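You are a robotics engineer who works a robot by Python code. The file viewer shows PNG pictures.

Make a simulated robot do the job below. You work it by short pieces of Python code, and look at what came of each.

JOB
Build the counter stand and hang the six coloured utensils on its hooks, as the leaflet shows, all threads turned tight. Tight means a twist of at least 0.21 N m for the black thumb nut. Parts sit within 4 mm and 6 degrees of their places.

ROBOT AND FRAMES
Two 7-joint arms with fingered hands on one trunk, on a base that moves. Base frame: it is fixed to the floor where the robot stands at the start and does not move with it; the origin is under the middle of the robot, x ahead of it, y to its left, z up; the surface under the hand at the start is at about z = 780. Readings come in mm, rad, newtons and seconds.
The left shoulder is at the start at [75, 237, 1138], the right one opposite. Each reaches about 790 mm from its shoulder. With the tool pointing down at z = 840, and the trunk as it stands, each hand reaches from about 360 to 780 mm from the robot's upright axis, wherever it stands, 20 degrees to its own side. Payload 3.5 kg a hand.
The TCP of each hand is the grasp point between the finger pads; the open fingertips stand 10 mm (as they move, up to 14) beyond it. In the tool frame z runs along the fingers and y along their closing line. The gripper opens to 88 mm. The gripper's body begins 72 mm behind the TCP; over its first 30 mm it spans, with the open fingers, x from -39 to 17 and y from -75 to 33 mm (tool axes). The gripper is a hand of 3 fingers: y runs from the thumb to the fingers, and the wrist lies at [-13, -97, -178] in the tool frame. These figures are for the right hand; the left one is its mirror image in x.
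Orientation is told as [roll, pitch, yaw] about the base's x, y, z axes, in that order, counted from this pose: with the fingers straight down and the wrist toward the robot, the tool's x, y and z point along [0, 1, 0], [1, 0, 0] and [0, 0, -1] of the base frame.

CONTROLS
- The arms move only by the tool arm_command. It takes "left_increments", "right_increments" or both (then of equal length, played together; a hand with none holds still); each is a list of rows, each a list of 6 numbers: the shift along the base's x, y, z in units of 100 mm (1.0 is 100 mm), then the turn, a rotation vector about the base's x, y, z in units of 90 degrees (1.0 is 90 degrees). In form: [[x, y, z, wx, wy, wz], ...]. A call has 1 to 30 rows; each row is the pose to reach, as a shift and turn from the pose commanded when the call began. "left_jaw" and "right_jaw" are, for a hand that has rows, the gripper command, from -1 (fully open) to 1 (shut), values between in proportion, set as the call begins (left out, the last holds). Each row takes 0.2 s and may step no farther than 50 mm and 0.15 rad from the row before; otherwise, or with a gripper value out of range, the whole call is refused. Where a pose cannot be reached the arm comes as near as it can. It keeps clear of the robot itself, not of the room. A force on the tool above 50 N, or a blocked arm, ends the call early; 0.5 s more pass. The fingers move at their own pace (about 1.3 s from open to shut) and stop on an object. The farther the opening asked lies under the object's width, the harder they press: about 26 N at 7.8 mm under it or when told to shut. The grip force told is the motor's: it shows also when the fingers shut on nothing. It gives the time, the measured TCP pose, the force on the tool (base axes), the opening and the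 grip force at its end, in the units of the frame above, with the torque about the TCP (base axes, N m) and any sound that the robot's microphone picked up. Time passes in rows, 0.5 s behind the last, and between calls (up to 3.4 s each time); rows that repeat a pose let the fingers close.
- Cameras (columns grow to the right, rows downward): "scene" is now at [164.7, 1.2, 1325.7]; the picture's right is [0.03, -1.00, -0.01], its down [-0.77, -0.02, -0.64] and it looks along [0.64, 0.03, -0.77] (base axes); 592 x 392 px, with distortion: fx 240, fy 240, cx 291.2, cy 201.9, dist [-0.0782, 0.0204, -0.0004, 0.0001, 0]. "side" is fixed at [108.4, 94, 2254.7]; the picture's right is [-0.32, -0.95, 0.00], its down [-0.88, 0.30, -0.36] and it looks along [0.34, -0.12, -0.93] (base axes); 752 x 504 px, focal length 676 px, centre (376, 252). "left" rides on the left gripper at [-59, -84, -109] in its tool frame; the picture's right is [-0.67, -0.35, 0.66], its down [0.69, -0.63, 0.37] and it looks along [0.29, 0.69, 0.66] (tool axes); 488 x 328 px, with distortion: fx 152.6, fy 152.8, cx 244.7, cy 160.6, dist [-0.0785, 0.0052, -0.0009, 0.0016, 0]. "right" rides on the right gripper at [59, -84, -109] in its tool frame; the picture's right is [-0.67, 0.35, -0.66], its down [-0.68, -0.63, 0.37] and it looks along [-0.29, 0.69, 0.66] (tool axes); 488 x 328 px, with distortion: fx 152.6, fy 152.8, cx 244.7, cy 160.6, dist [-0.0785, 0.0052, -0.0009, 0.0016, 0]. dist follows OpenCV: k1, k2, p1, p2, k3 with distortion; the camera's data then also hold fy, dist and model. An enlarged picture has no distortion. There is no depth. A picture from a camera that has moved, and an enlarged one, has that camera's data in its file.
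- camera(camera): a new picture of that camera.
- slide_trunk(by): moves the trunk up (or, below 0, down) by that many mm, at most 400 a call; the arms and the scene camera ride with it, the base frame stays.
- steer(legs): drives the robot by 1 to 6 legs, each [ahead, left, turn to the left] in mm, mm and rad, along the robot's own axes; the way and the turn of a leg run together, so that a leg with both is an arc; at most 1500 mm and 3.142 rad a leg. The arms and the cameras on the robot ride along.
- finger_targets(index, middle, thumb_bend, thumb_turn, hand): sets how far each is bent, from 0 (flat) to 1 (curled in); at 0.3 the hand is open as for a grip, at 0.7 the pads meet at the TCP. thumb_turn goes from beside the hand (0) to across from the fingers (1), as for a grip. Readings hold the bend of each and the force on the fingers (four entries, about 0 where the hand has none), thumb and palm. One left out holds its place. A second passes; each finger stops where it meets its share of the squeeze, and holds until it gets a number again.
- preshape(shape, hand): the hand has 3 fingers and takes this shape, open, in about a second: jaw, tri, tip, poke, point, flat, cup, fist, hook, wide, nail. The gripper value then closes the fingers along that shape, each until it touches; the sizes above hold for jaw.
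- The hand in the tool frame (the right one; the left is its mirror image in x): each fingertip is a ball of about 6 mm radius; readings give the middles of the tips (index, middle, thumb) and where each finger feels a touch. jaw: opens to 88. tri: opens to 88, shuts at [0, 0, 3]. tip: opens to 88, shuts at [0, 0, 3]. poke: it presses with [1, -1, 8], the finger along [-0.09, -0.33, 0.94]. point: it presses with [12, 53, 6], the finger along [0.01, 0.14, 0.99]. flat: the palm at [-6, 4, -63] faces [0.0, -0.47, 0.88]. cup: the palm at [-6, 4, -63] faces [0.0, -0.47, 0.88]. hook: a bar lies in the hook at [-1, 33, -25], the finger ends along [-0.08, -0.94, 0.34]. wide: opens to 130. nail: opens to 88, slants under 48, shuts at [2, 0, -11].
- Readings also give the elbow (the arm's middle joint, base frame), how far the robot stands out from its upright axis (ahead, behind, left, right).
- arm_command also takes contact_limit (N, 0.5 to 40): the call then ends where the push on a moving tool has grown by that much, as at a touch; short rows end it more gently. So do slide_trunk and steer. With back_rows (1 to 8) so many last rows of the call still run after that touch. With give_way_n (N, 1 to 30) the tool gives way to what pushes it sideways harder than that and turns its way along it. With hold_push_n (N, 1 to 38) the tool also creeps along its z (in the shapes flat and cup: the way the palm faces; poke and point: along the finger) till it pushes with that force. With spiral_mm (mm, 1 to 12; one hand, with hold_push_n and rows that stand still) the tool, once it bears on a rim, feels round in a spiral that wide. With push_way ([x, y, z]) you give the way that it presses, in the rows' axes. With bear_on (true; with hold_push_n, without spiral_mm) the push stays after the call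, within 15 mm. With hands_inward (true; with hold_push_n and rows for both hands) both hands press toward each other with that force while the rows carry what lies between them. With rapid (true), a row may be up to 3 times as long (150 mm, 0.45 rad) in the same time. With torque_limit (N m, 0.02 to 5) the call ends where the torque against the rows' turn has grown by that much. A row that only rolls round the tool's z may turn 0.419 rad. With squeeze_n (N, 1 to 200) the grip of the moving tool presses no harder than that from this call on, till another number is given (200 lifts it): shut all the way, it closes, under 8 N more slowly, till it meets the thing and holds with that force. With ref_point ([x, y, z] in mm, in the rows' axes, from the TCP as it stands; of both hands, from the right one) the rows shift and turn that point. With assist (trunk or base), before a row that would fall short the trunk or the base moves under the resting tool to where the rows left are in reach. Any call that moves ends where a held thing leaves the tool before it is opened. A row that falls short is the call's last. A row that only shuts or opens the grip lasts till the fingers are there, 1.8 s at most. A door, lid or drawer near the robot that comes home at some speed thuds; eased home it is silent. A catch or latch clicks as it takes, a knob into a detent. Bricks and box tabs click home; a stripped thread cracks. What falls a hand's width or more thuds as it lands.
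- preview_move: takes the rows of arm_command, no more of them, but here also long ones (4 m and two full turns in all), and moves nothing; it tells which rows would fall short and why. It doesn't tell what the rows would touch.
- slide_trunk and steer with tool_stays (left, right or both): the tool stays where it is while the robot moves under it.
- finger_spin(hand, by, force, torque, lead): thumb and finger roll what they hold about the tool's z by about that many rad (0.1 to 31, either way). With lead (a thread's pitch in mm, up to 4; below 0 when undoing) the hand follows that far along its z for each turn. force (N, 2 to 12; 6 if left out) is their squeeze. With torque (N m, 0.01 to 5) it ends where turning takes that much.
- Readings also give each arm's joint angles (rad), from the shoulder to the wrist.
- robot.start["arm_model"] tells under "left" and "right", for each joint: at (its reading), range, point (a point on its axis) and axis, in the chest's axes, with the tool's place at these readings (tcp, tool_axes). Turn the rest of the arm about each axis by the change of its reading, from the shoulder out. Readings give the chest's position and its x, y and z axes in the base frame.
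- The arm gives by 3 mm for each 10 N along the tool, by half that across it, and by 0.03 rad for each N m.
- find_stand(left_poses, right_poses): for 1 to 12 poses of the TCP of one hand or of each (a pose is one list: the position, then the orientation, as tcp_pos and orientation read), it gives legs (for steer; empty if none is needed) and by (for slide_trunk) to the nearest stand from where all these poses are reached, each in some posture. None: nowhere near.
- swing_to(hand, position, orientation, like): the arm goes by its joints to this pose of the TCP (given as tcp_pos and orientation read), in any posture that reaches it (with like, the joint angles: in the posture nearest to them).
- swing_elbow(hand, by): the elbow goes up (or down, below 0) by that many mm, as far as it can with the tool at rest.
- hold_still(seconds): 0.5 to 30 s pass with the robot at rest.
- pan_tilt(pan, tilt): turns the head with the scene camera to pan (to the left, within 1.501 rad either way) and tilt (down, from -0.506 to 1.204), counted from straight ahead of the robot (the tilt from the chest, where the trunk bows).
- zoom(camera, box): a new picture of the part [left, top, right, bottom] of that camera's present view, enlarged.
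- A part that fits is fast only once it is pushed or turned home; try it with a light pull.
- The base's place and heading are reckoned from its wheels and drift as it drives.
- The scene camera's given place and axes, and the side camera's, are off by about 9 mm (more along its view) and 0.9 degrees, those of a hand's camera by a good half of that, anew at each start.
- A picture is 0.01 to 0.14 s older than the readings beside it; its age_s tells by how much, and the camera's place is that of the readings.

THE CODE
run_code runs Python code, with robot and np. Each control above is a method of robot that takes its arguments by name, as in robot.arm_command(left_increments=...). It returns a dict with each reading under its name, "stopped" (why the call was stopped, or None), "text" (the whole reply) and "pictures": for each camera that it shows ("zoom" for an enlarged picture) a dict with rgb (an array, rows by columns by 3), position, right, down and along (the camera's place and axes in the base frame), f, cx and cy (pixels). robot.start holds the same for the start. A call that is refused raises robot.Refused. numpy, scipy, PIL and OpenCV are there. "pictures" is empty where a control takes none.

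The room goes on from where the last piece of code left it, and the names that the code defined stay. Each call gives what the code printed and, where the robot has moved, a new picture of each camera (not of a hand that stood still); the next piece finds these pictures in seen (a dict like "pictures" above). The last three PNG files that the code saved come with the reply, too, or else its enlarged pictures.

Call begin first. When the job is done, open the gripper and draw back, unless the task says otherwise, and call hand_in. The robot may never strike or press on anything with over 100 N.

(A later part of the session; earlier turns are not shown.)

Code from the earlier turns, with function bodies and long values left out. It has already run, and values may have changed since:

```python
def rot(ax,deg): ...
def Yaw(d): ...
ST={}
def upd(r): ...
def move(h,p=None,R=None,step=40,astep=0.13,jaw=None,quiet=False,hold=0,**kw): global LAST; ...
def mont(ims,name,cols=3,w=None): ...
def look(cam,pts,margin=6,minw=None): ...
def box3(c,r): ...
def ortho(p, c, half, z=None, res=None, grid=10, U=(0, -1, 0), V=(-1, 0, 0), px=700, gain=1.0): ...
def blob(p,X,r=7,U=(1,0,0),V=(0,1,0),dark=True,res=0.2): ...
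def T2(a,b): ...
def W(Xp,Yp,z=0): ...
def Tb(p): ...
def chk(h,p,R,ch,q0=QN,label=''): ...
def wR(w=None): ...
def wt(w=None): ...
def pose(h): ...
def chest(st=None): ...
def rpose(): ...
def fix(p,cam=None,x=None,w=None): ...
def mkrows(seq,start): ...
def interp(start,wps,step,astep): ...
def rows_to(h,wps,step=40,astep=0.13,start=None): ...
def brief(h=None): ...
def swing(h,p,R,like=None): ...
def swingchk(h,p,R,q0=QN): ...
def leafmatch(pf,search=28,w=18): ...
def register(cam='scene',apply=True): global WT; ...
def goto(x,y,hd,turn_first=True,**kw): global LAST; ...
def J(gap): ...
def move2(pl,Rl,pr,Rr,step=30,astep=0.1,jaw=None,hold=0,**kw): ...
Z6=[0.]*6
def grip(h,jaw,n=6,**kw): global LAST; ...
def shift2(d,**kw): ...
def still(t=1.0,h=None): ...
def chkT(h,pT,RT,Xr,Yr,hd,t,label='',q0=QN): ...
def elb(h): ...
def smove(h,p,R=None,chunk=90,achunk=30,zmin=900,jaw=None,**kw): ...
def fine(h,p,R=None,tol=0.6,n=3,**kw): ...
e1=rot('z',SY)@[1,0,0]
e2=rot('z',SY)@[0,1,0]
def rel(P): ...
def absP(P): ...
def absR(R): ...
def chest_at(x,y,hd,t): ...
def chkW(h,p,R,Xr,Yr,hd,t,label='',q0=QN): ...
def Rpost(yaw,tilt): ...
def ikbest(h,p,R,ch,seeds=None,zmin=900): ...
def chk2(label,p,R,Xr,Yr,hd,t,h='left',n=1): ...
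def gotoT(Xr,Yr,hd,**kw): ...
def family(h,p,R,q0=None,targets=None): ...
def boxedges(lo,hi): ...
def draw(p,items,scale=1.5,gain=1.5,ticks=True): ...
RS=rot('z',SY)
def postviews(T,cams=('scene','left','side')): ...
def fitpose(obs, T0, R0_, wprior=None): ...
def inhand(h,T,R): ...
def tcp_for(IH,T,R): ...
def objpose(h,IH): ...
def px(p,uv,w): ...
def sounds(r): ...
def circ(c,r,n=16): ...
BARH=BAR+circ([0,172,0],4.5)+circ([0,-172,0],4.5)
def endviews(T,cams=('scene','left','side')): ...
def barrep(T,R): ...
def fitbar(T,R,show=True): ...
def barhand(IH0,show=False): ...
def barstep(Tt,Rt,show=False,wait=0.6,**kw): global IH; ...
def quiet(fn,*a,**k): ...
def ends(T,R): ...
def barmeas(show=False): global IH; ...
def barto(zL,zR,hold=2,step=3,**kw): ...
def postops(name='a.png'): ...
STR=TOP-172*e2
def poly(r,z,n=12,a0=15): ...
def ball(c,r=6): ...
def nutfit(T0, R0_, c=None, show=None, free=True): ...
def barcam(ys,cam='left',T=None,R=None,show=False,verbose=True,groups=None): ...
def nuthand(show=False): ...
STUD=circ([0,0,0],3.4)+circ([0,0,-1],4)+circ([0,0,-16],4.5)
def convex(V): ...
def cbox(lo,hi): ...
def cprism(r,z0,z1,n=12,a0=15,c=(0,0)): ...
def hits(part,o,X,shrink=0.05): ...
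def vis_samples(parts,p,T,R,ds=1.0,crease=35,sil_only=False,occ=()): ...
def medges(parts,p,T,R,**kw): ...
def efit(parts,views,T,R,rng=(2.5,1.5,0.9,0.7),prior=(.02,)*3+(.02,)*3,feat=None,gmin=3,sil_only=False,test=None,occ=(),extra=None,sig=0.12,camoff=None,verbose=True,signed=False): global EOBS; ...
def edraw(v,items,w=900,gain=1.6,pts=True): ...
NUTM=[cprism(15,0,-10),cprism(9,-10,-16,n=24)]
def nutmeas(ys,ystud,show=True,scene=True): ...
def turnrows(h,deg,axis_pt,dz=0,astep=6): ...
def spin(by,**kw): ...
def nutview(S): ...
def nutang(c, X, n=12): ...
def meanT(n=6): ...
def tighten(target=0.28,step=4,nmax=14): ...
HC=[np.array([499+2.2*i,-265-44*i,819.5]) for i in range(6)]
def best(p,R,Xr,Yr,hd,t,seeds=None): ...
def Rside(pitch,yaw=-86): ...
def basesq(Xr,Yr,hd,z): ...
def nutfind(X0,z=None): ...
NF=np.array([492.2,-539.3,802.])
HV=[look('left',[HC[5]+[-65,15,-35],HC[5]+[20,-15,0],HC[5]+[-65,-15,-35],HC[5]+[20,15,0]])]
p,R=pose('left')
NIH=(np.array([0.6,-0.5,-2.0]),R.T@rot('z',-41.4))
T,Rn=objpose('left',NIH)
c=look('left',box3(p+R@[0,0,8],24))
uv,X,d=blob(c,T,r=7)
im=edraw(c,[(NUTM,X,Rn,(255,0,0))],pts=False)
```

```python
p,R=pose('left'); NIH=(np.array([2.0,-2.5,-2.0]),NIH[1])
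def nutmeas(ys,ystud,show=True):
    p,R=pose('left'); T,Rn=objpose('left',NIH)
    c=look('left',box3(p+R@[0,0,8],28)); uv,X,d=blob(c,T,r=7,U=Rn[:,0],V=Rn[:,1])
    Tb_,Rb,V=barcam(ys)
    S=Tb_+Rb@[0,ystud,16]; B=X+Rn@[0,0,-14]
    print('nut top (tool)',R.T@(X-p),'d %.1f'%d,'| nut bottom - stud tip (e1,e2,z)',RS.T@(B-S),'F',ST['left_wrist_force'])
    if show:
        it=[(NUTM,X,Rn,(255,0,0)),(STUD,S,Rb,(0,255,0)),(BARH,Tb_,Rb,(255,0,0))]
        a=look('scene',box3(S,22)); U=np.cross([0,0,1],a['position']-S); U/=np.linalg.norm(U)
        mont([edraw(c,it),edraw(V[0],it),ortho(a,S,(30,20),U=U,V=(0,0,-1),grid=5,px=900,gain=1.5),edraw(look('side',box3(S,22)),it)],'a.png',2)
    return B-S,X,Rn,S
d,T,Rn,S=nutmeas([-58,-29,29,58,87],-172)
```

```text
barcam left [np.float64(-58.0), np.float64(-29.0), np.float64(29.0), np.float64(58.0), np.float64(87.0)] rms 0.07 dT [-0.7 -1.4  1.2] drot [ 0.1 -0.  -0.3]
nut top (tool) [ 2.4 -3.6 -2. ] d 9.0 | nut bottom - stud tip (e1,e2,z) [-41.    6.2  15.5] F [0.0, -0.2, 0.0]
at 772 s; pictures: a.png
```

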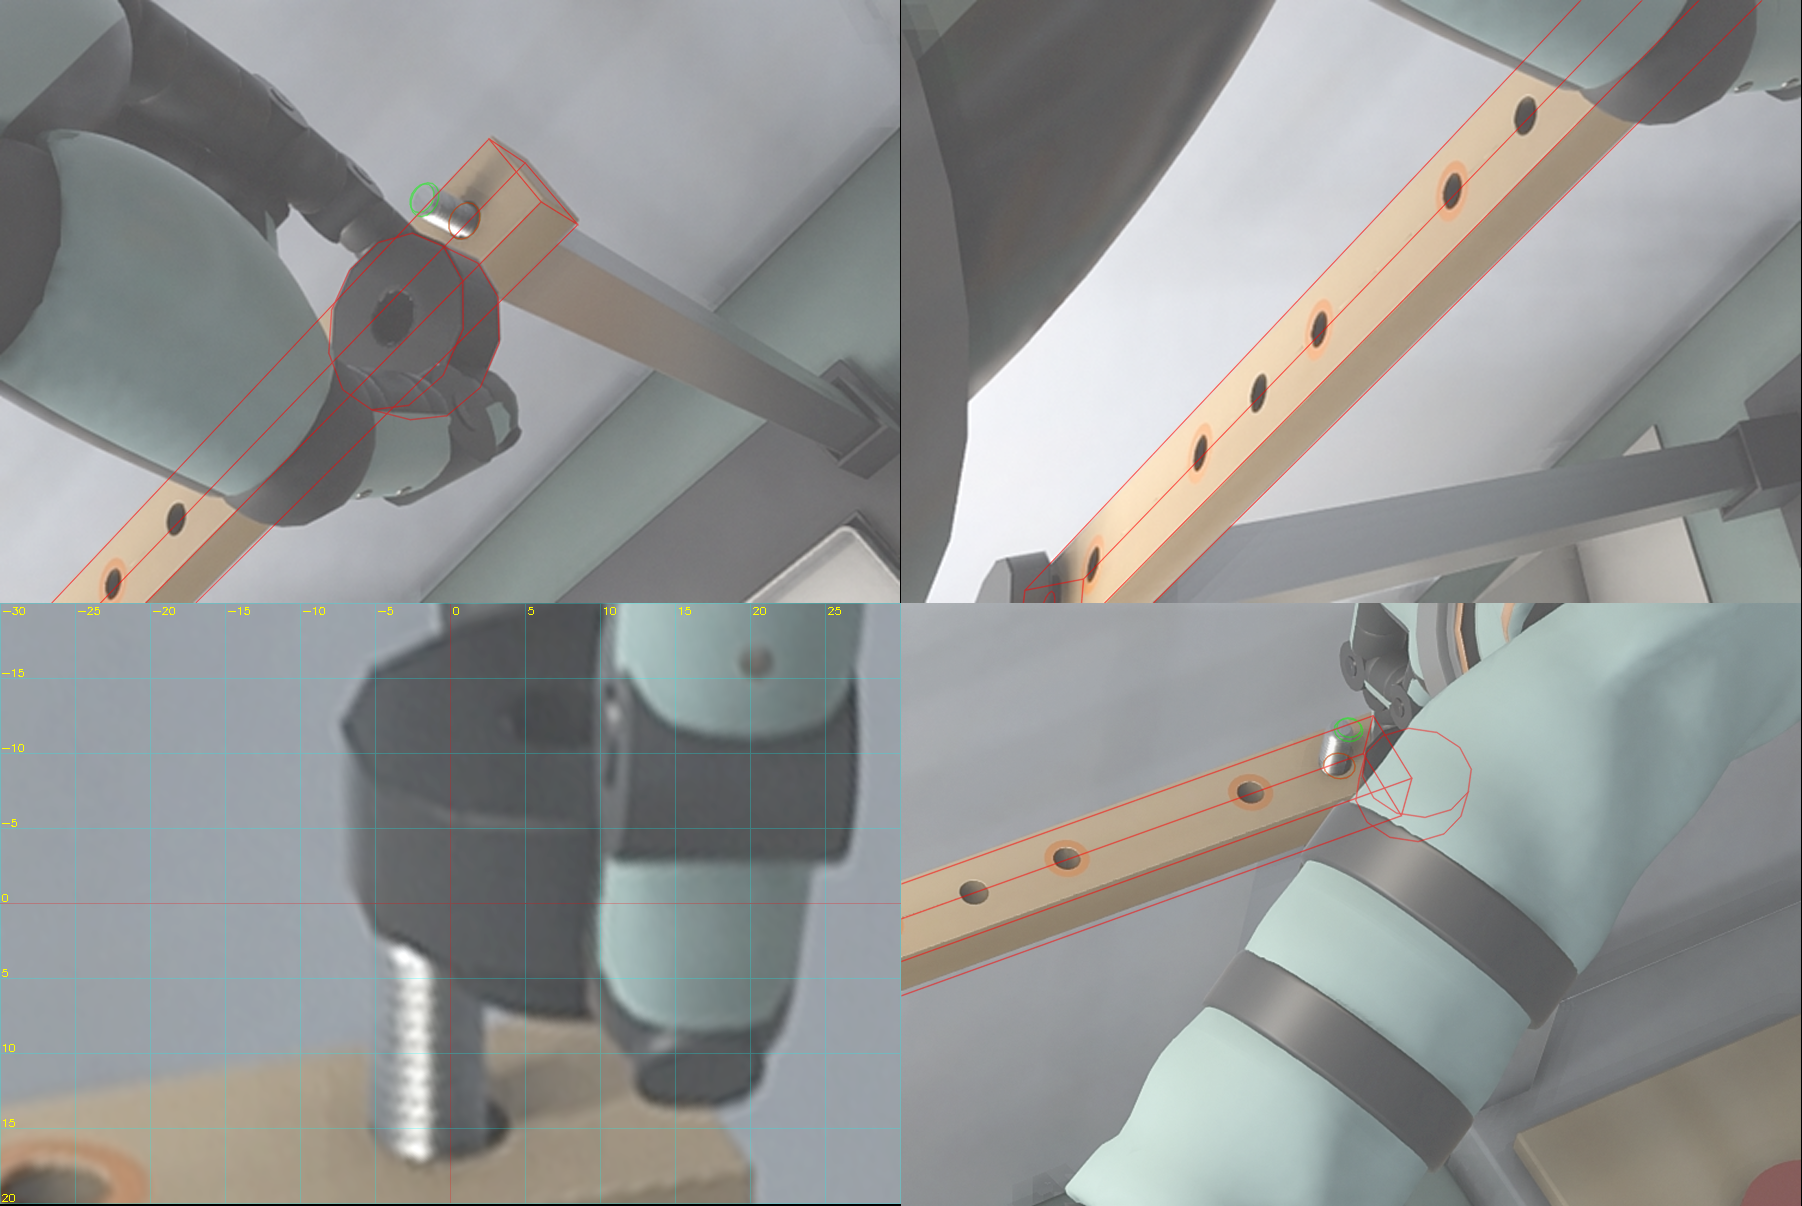

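```python
p,R=pose('left'); NIH=(np.array([2.3,-3.2,-2.0]),NIH[1])
tp,Q=tcp_for(NIH,S+0.5*e2+[0,0,14+11],rot('z',10)); tp=tp+(p+R@NIH[0]-T)
move('left',tp,Yaw(10),step=12,quiet=True)
fine('left',tp+[0,0,-5],Yaw(10),contact_limit=4)
d,T,Rn,S=nutmeas([-58,-29,29,58,87],-171.5)
```

```text
left: p=[ 917.7 -461.8 1156.3] rpy=[ 0.2 -0.2  9.8] F=[-0.3 -1.  -0.3] T=[0.03, 0.04, -0.03] gap=23.8 grip=10.0 el=[ 627. -275. 1243.] q=[1.13, 0.91, -0.31, 0.87, 0.99, -1.94, 1.56]
barcam left [np.float64(-58.0), np.float64(-29.0), np.float64(29.0), np.float64(58.0), np.float64(87.0)] rms 0.07 dT [ 1.  -1.5  0.8] drot [ 0.1 -0.  -0.3]
nut top (tool) [ 1.8 -1.4 -2. ] d 9.0 | nut bottom - stud tip (e1,e2,z) [ 1.1 -0.1  5.7] F [-0.3, -1.0, -0.3]
at 775 s; pictures: scene, left, side, a.png
```

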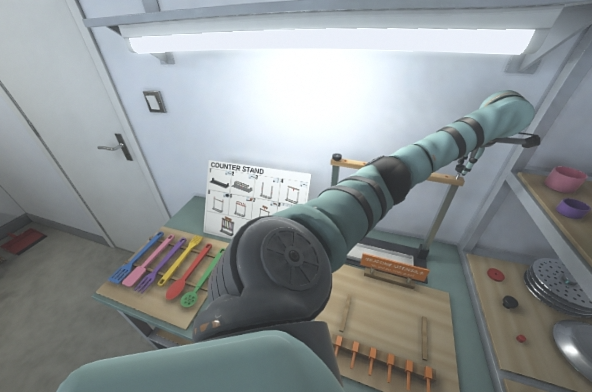

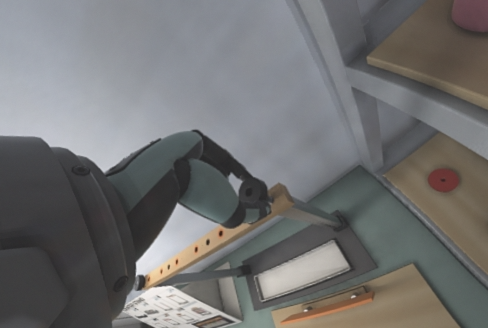

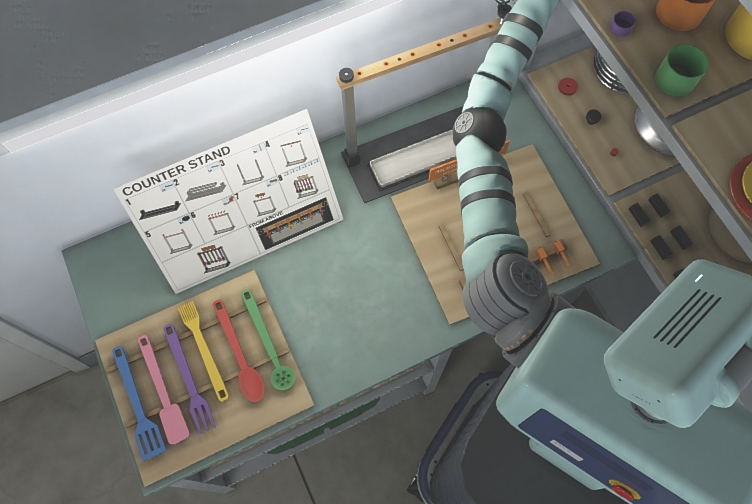

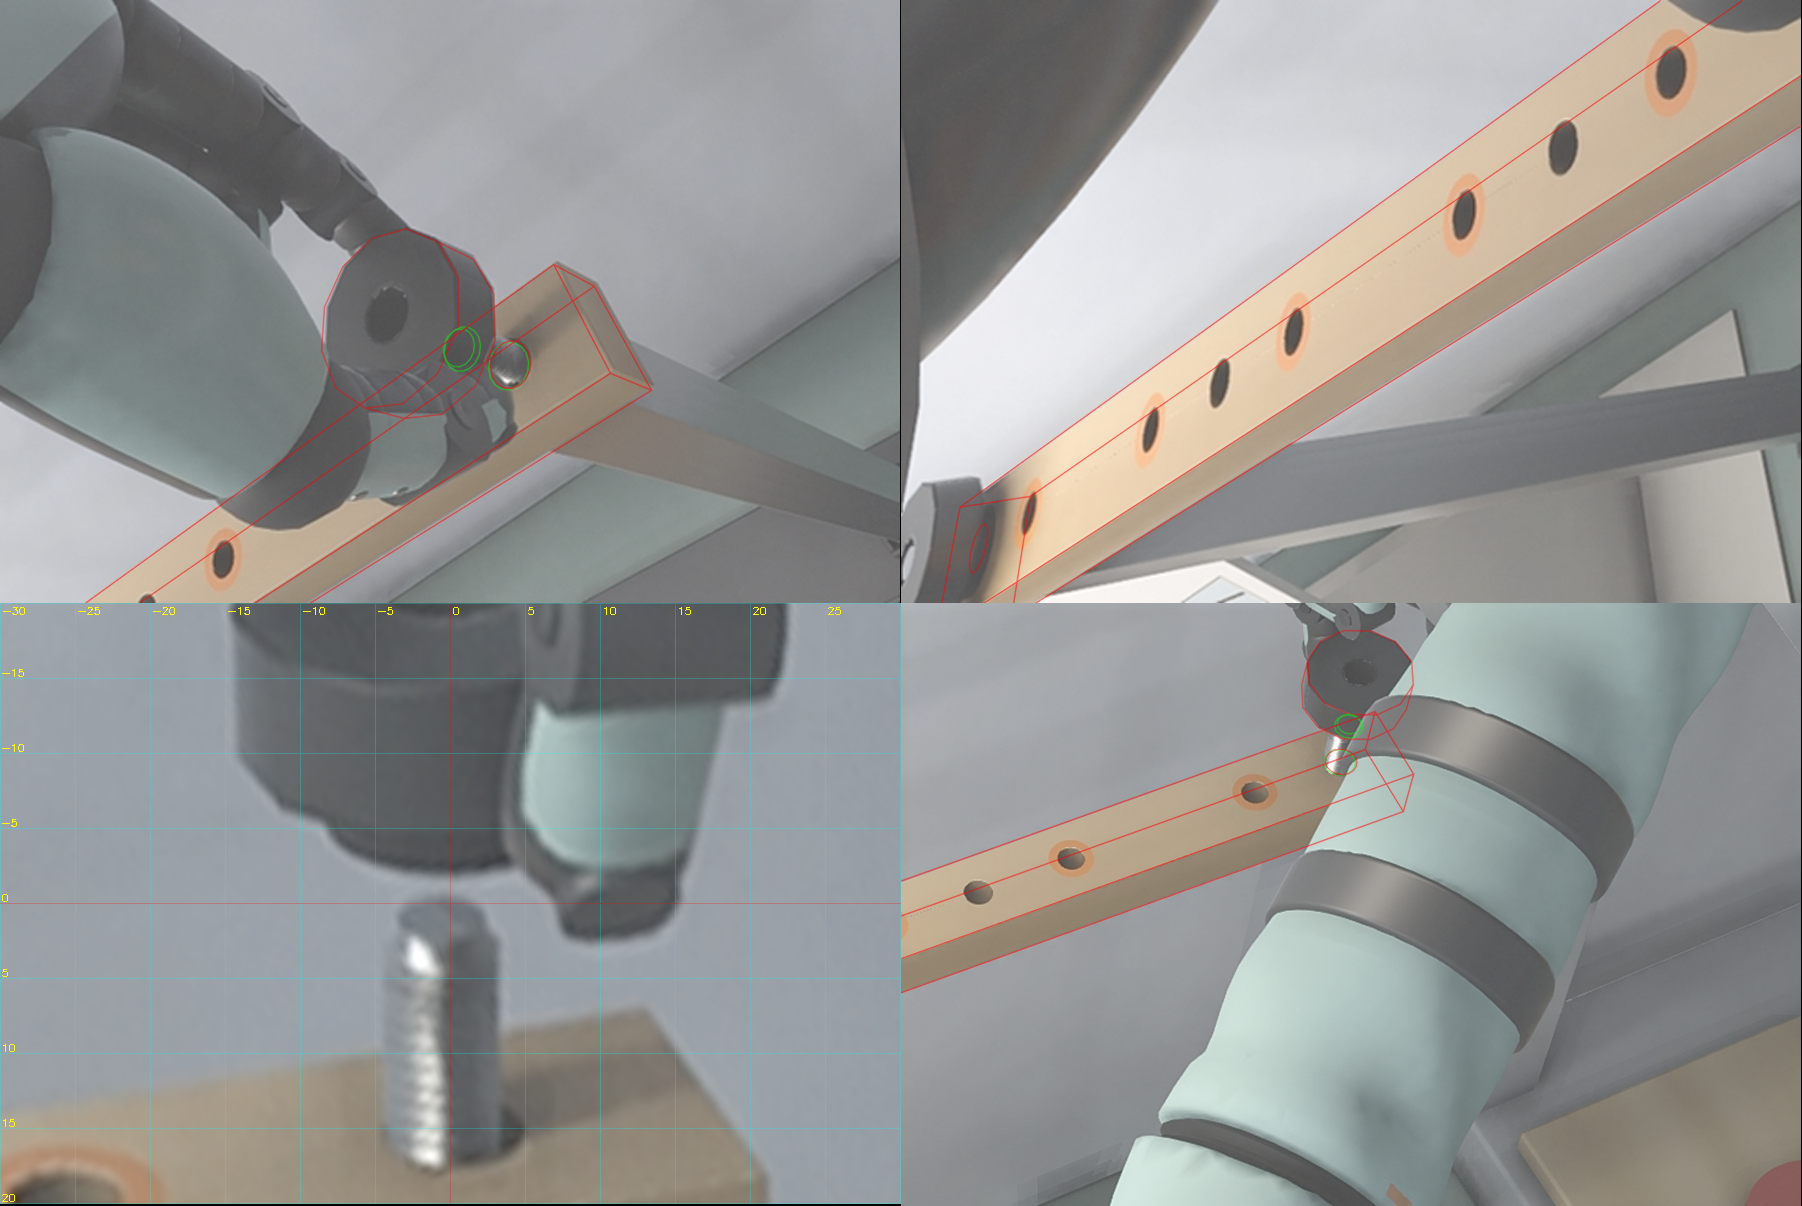

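```python
p,R=pose('left')
move('left',p-1.0*e1+0.7*e2+[0,0,-3],R,step=2,contact_limit=2.5)
d,T,Rn,S=nutmeas([-58,-29,29,58,87],-171.5,show=False)
p,R=pose('left')
move('left',p+[0,0,-8],R,step=1.5,contact_limit=2.5)
still(0.5,'left')
d,T,Rn,S=nutmeas([-58,-29,29,58,87],-171.5)
```

```text
left: p=[ 917.2 -461.2 1152.3] rpy=[ 0.2 -0.2  9.8] F=[-0.1 -0.2 -0.2] T=[0.0, 0.01, -0.01] gap=23.3 grip=10.0 el=[ 627. -273. 1243.] q=[1.12, 0.91, -0.31, 0.88, 0.99, -1.94, 1.56]
barcam left [np.float64(-58.0), np.float64(-29.0), np.float64(29.0), np.float64(58.0), np.float64(87.0)] rms 0.07 dT [-1.2 -1.3  0.8] drot [ 0.1 -0.  -0.2]
nut top (tool) [ 3.1 -3.1 -2. ] d 9.0 | nut bottom - stud tip (e1,e2,z) [0.7 1.4 1.8] F [-0.1, -0.2, -0.2]
left: p=[ 918.2 -461.6 1144.6] rpy=[ 0.2 -0.2  9.9] F=[ 0.6  0.  -0.2] T=[-0.04, -0.05, -0.02] gap=23.8 grip=10.3 el=[ 626. -270. 1238.] q=[1.11, 0.91, -0.32, 0.88, 0.99, -1.93, 1.56]
left meanF [-0.03, 0.1, -0.27] F [0.2, 0.0, -0.4] T [-0.03, -0.02, 0.01] ff [9.4, 0.0, 0.1, 0.1, 9.4, 0.1] touch [[0.0, 12.0, 3.3], None, [0.6, -16.1, 2.5]]
barcam left [np.float64(-58.0), np.float64(-29.0), np.float64(29.0), np.float64(58.0), np.float64(87.0)] rms 0.07 dT [-0.8 -2.3  1.1] drot [ 0.2 -0.  -0.2]
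nut top (tool) [ 2.  -2.1 -2. ] d 9.0 | nut bottom - stud tip (e1,e2,z) [ 2.4  1.1 -6. ] F [0.2, 0.0, -0.4]
at 778 s; pictures: scene, left, side, a.png
```

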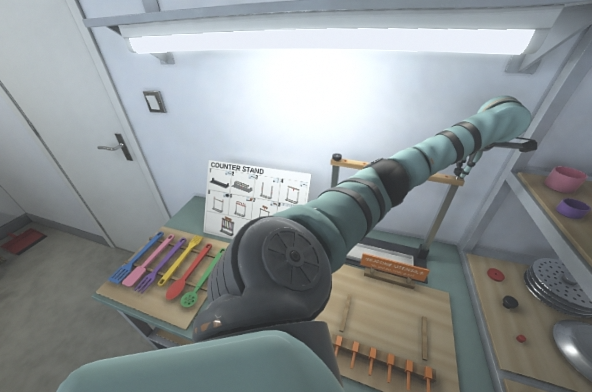

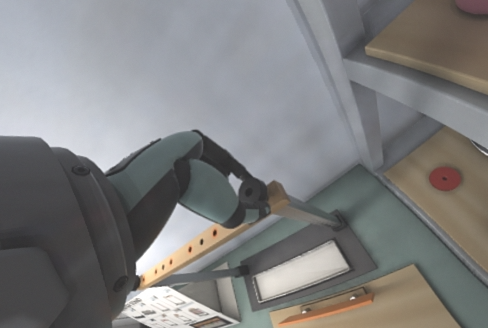

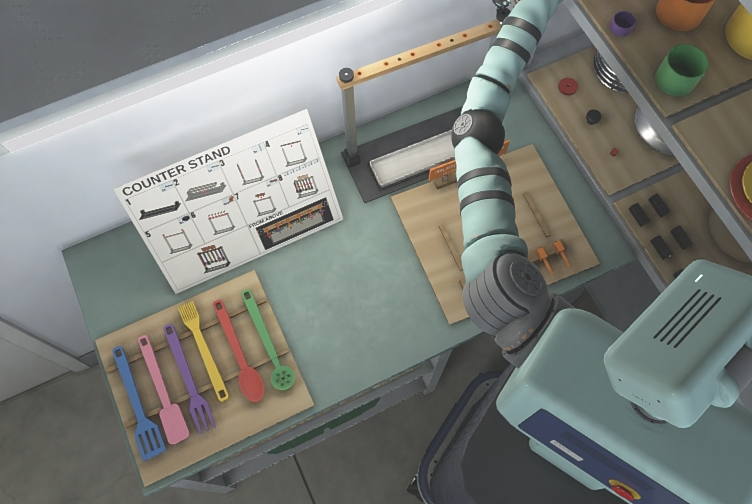

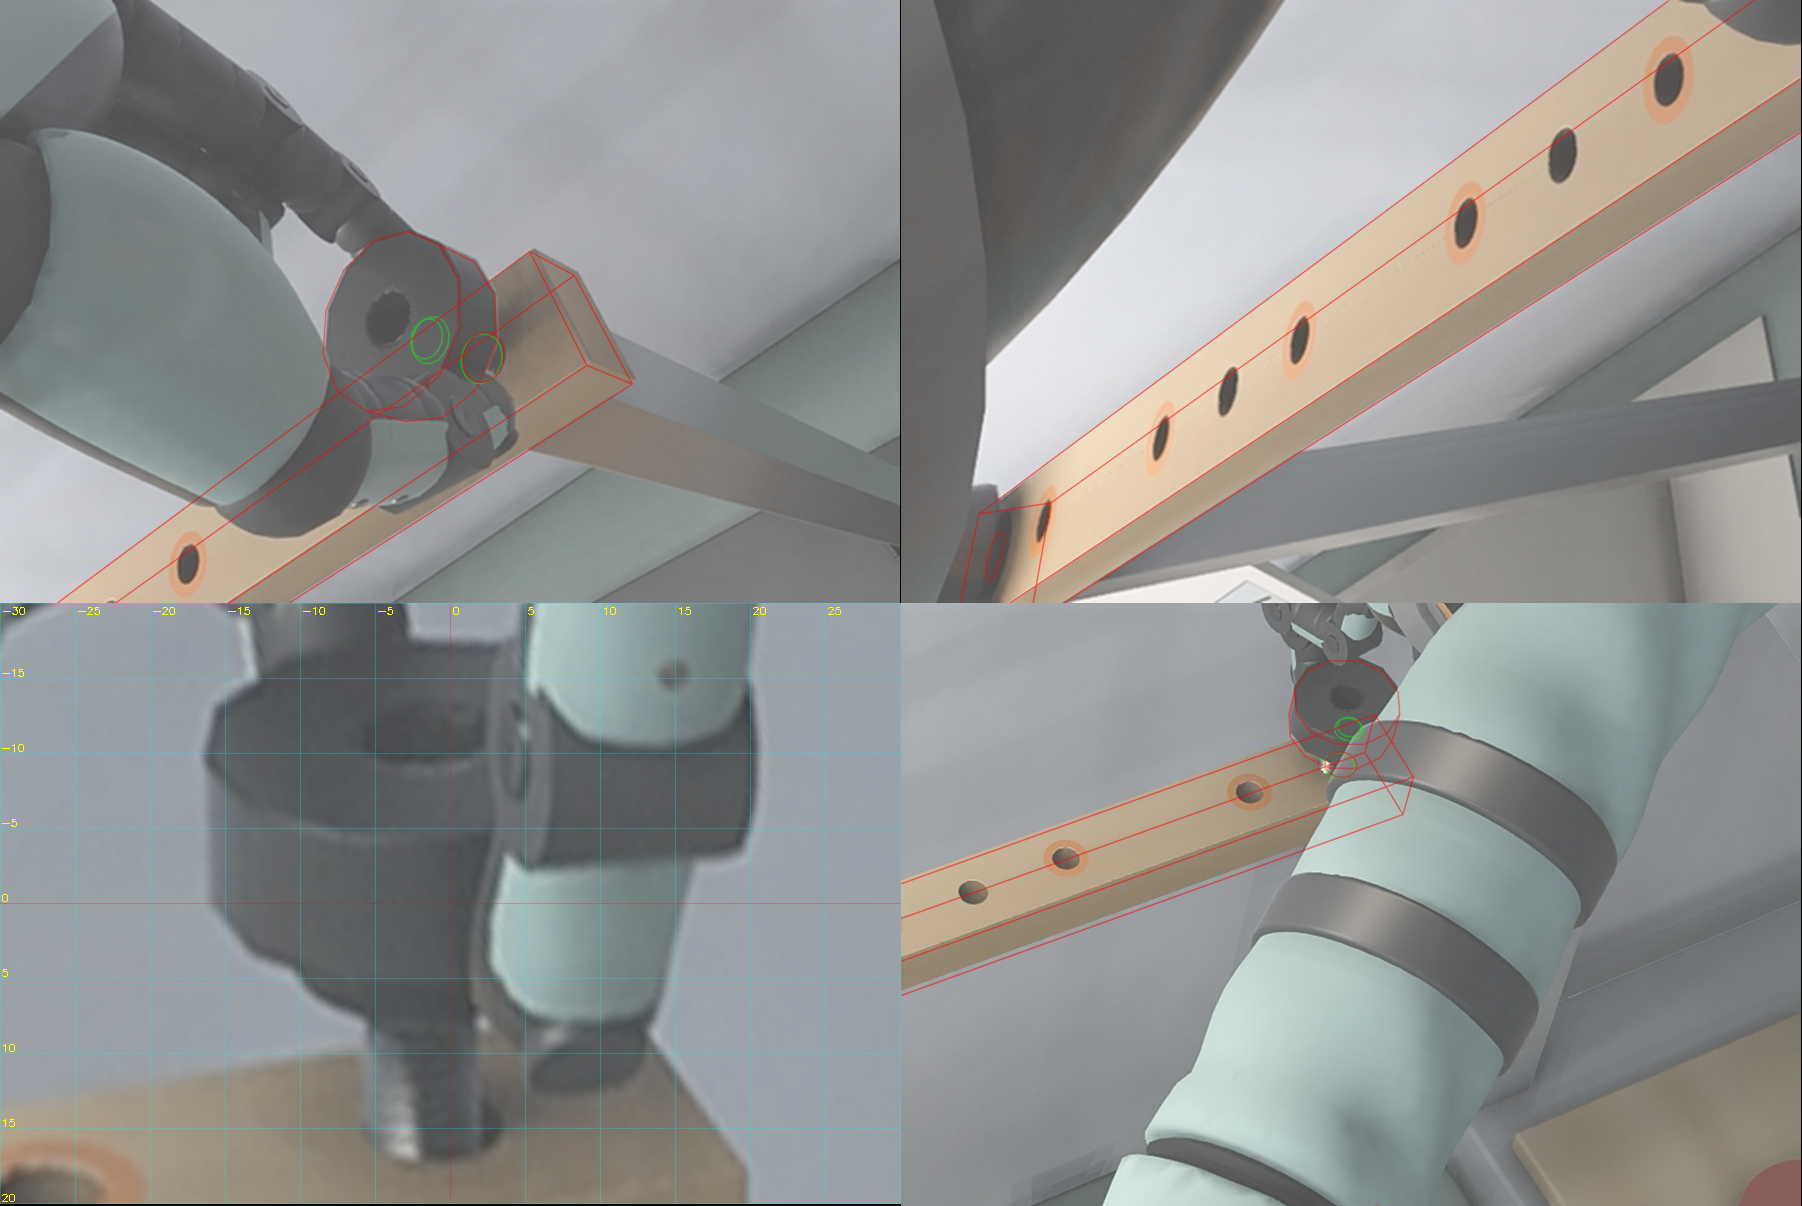

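```python
p,R=pose('left')
move('left',p+[-0.5,0,-5.5],R,step=1,contact_limit=2.5)
r=upd(robot.arm_command(left_increments=[Z6]*6,hold_push_n=3)); brief('left')
p,R=pose('left'); ax=p+R@[1.8,-2.2,0]
r=upd(robot.arm_command(left_increments=turnrows('left',-30,ax),hold_push_n=3,torque_limit=0.15)); brief('left'); sounds(r)
nutview(S)
```

```text
left: p=[ 918.1 -462.1 1140. ] rpy=[ 0.2 -0.2  9.9] F=[-0.9 -0.7  0.1] T=[0.0, 0.03, 0.02] gap=23.8 grip=10.1 el=[ 627. -271. 1232.] q=[1.09, 0.91, -0.31, 0.89, 0.99, -1.92, 1.56]
left: p=[ 916.7 -460.7 1139.3] rpy=[ 0.2 -0.3  9.8] F=[0.8 0.4 0.7] T=[0.02, -0.03, 0.0] gap=23.9 grip=9.9 el=[ 625. -268. 1232.] q=[1.09, 0.91, -0.31, 0.89, 0.98, -1.92, 1.57]
left: p=[ 916.7 -461.9 1138.4] rpy=[  0.4  -0.3 -20. ] F=[ 1.2 -0.2  2.9] T=[0.02, 0.0, 0.03] gap=24.2 grip=9.8 el=[ 633. -229. 1223.] q=[0.97, 1.0, -0.24, 1.0, 1.15, -1.66, 0.97]
at 782 s; pictures: scene, left, side, a.png
```

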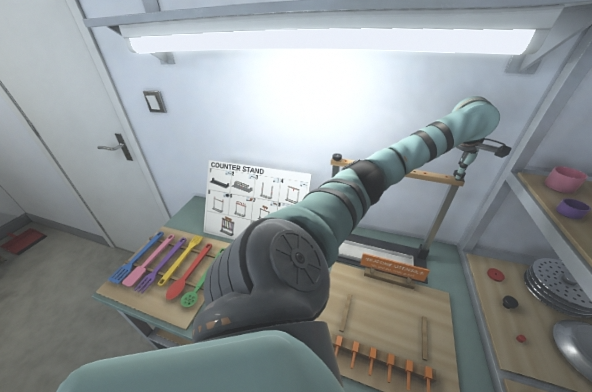

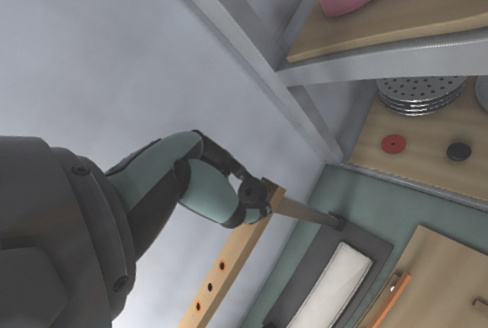

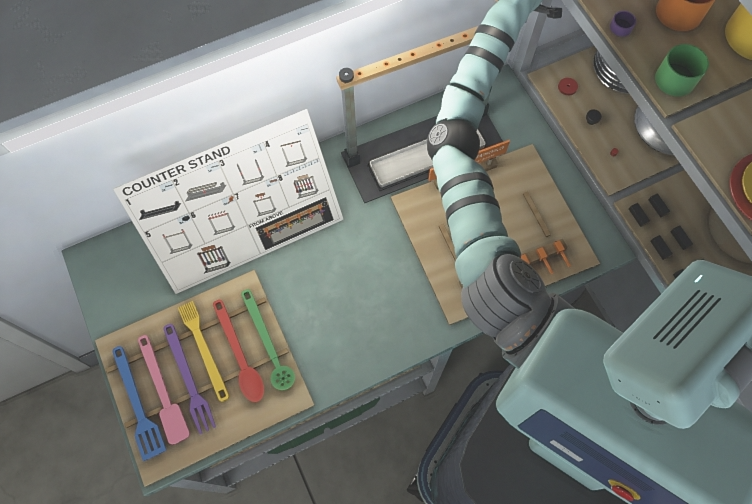

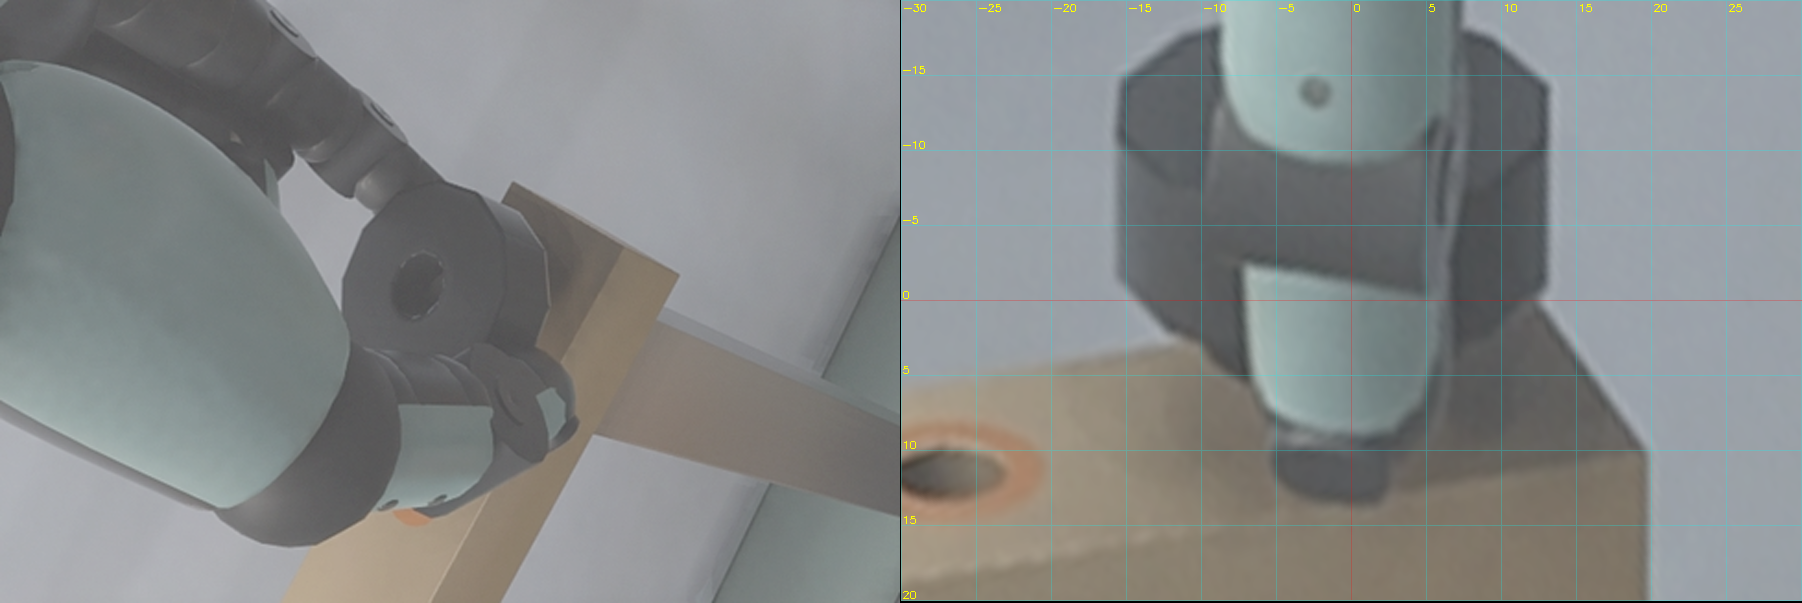

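```python
p,R=pose('left'); ax=p+R@[1.8,-2.0,0]
grip('left',J(42),n=5)
fine('left',[ax[0],ax[1],1139.6],Yaw(-5))
p,R=pose('left'); c=look('left',box3(S,22)); 
r=spin(6.3,lead=1.25,torque=0.12,force=6); brief('left'); nutview(S)
p,R=pose('left'); c2=look('left',box3(S,22))
mont([ortho(x,[p[0],p[1],1140],25,grid=5,gain=2,U=R[:,0],V=R[:,1]) for x in (c,c2)],'b.png',2)
```

```text
left: p=[ 916.3 -462.7 1137.9] rpy=[  0.2  -0.1 -20.5] F=[ 0.2 -0.2  0. ] T=[0.01, 0.0, -0.01] gap=41.9 grip=0.1 el=[ 632. -229. 1221.] q=[0.97, 1.0, -0.24, 1.0, 1.16, -1.66, 0.96]
   tips [[-0.1, 27.6, 3.1], [7.0, -3.4, -38.6], [0.0, -28.0, 1.4]] ff [0.0, 0.0, 0.1, 0.0, 0.0, 0.0] []
left: p=[ 916.6 -458.8 1140.8] rpy=[ 0.2 -0.3 -5.1] F=[0.5 0.  0.4] T=[0.03, -0.03, -0.02] gap=41.9 grip=0.3 el=[ 632. -242. 1224.] q=[1.01, 0.97, -0.27, 1.0, 1.06, -1.8, 1.29]
time_s: 811.4
left_tcp_pos: [912.4, -453.1, 1139.0]
left_orientation: [0.003, -0.004, -0.087]
left_wrist_force: [-0.1, 0.0, 0.6]
left_mean force: [-0.16, 0.22, -0.11]
left_wrist_torque: [-0.01, 0.0, 0.0]
left_finger_gap: 36.0
left_grip_force: 0.1
left_shape: tip
left_bend: [0.55, 0.95, 0.52, 1.0]
left_finger forces: [0.1, 0.0, 0.0, 0.0, 0.0, 0.1]
left_fingertips: [[-1.5, 23.7, 3.0], [6.7, -4.1, -41.8], [1.5, -23.6, 2.1]]
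fingers rolled: 6.283
strokes: 11
left: p=[ 916.4 -459.6 1139. ] rpy=[ 0.2 -0.2 -5.1] F=[-0.1  0.   0.6] T=[-0.01, 0.0, 0.0] gap=36.0 grip=0.1 el=[ 628. -244. 1228.] q=[1.01, 0.97, -0.27, 0.99, 1.06, -1.8, 1.28]
at 811 s; pictures: scene, left, side, a.png, b.png
```

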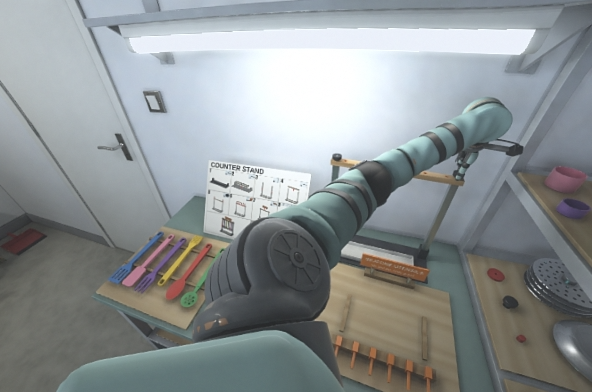

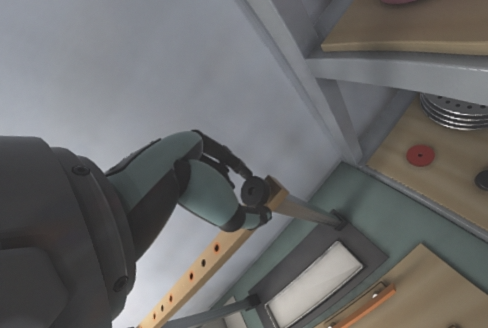

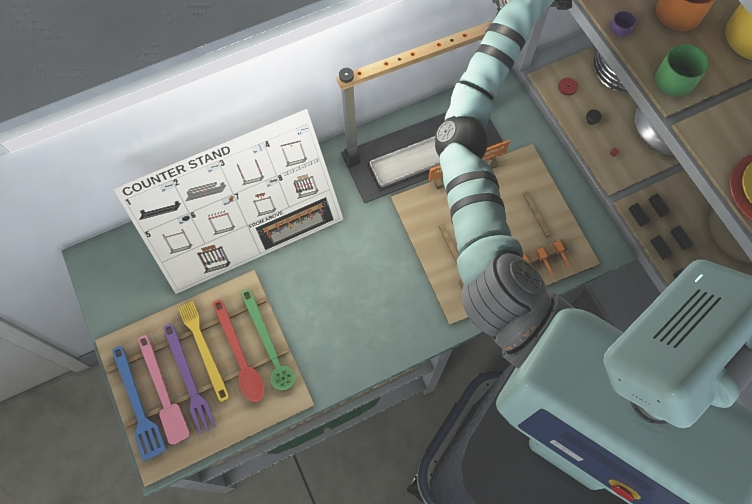

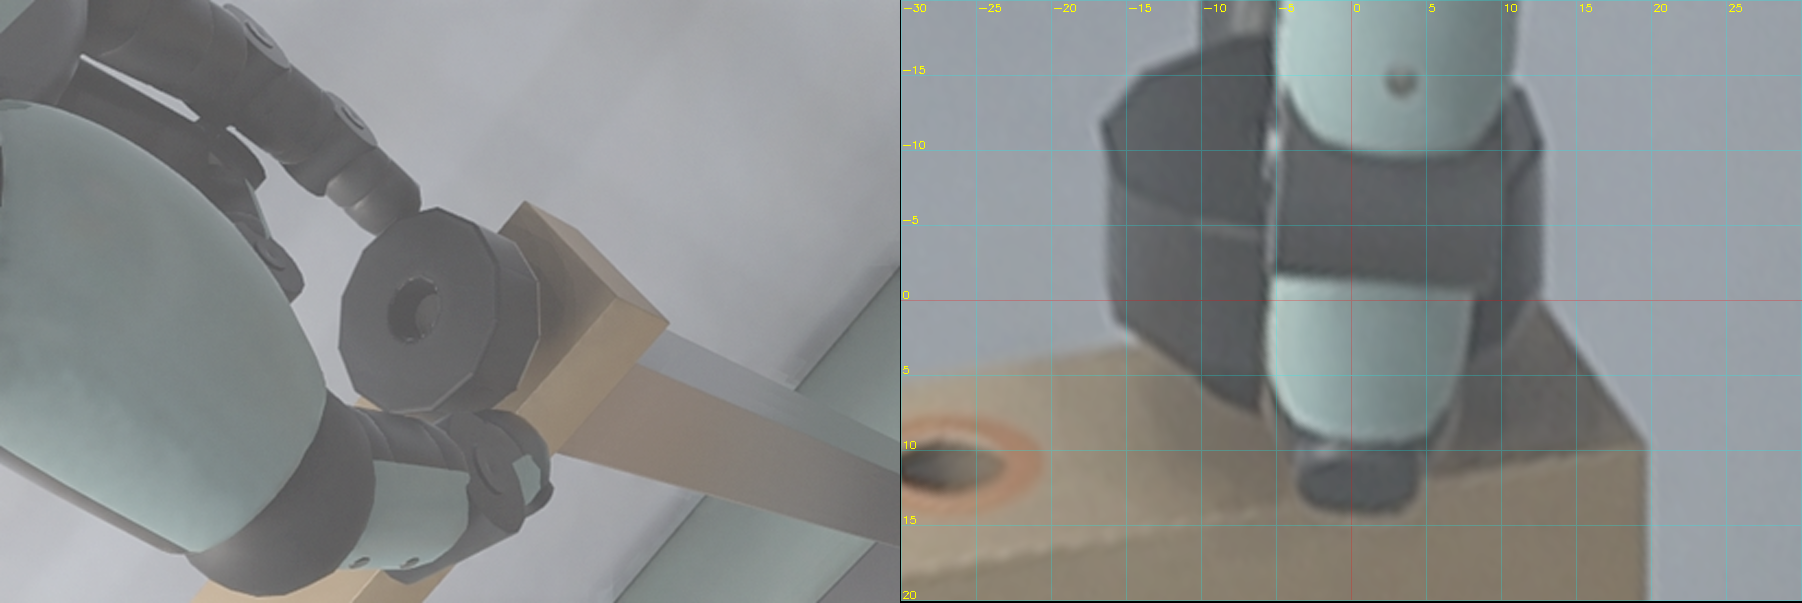

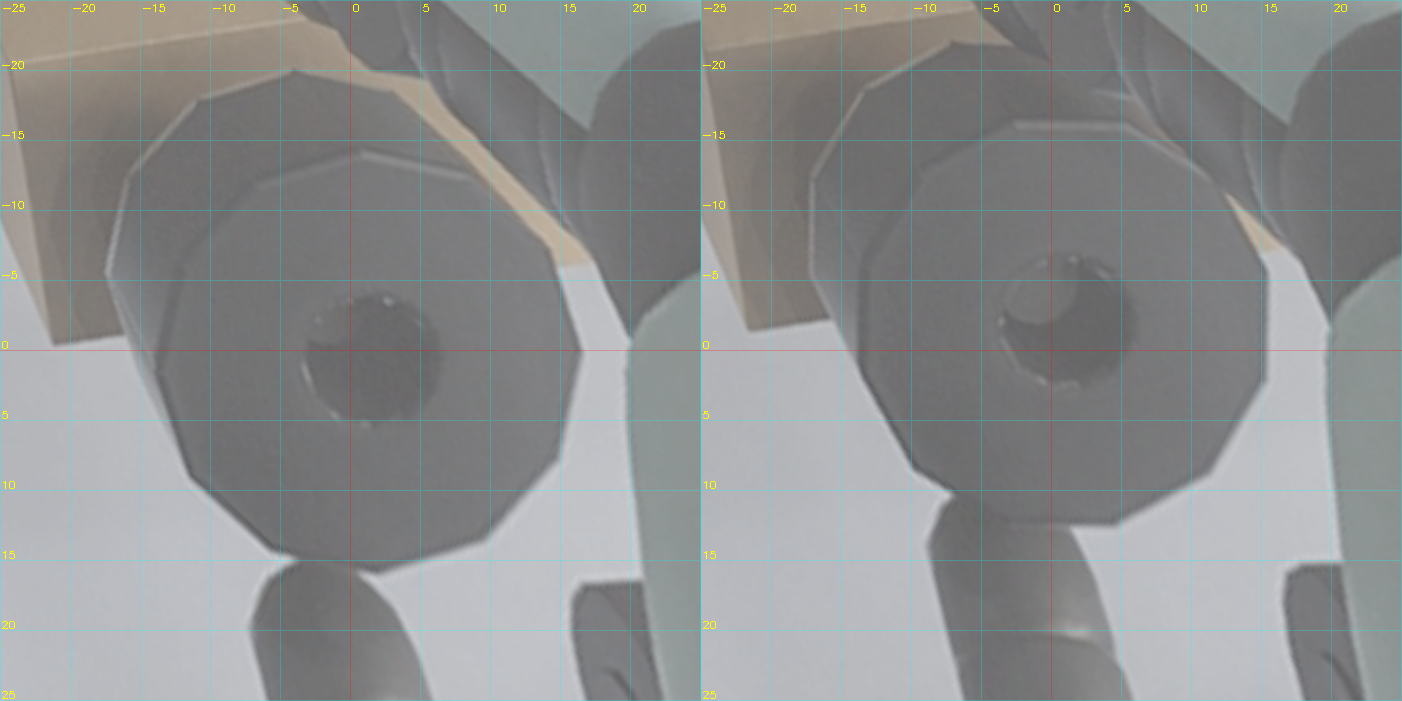

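```python
r=spin(16,lead=1.25,torque=0.12,force=6); brief('left'); nutview(S)
```

```text
time_s: 874.0
left_tcp_pos: [910.6, -453.1, 1139.5]
left_orientation: [0.001, 0.003, -0.873]
left_wrist_force: [-0.4, 0.1, -1.0]
left_mean force: [-0.2, -0.41, 0.03]
left_wrist_torque: [0.0, -0.04, -0.01]
left_finger_gap: 32.6
left_grip_force: 0.1
left_shape: tip
left_bend: [0.54, 0.93, 0.55, 1.0]
left_finger forces: [0.0, 0.0, 0.0, 0.1, 0.0, 0.0]
left_fingertips: [[-0.4, 22.6, 3.2], [7.7, -2.7, -40.0], [-0.6, -24.2, 3.0]]
fingers rolled: 13.858
strokes: 24
stopped: the twist at the wrist rose to the torque asked for
left: p=[ 914.6 -459.6 1139.5] rpy=[  0.1   0.2 -50.1] F=[-0.4  0.1 -1. ] T=[0.0, -0.04, -0.01] gap=32.6 grip=0.1 el=[ 637. -229. 1229.] q=[0.99, 1.01, -0.13, 0.84, 1.41, -1.58, 0.26]
STOPPED: the twist at the wrist rose to the torque asked for
at 874 s; pictures: scene, left, side, a.png
```

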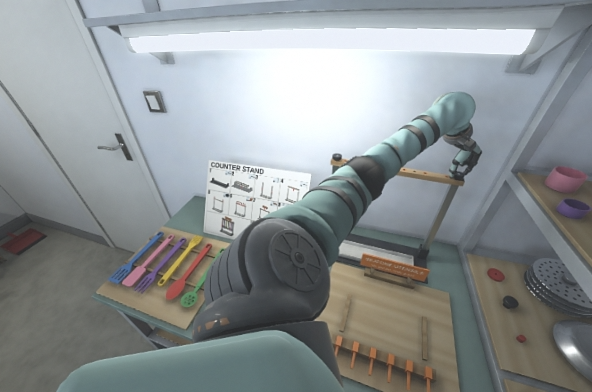

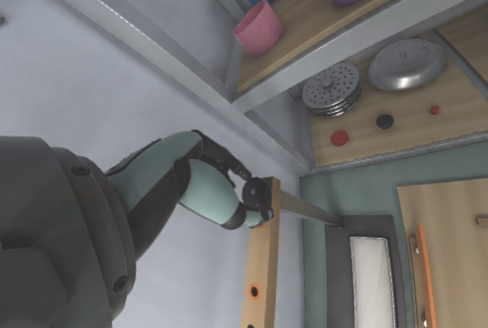

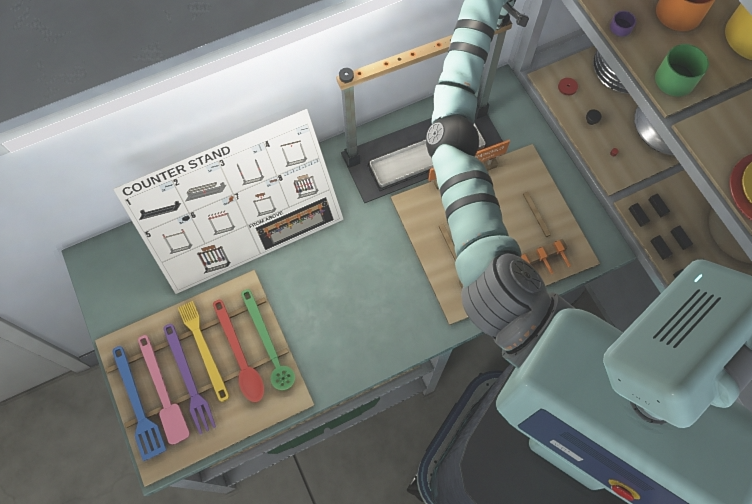

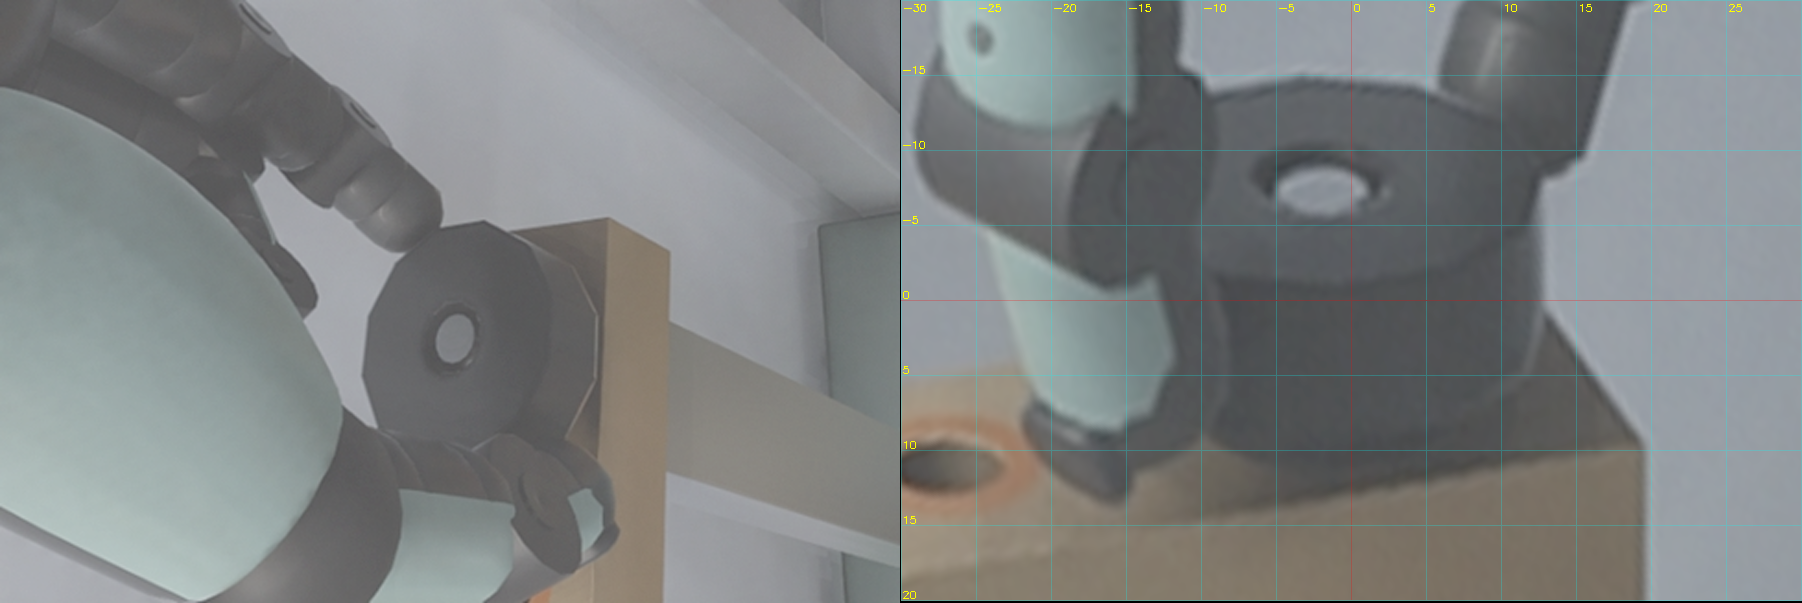

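```python
grip('left',J(46),n=4)
fine('left',[915.5,-459.3,1137],Yaw(5))
p,R=pose('left'); c=look('left',box3(S,22)); uv,X,d=blob(c,np.array([915.5,-459.3,1136.5]),r=4,dark=False); print(X,d)
sc,T,a=nutang(c,X); print(sc,T,a)
mont([ortho(c,[p[0],p[1],1136.5],25,grid=5,gain=2,U=R[:,0],V=R[:,1]),edraw(c,[(NUTM,X,rot('z',a),(255,0,0))],pts=False)],'a.png',2)
```

```text
left: p=[ 914.6 -459.6 1139.6] rpy=[  0.1   0.2 -50.1] F=[-0.2  0.   0.1] T=[-0.04, -0.03, -0.03] gap=44.1 grip=0.0 el=[ 637. -229. 1229.] q=[0.99, 1.01, -0.13, 0.84, 1.41, -1.58, 0.26]
   tips [[-0.3, 29.0, 3.7], [7.7, -2.7, -40.0], [0.1, -28.9, 2.6]] ff [0.1, 0.0, 0.0, 0.0, 0.0, 0.0] []
left: p=[ 916.  -459.4 1136.7] rpy=[-0.3  0.2  4.7] F=[1.  0.5 0.1] T=[0.0, -0.03, 0.03] gap=44.5 grip=0.1 el=[ 630. -258. 1226.] q=[1.04, 0.93, -0.27, 0.95, 1.0, -1.88, 1.47]
[ 915.6 -458.9 1136.5] 5.806494910407406
104 [ 916.  -458.8 1136.8] 4.118160064449879
at 879 s; pictures: scene, left, side, a.png
```

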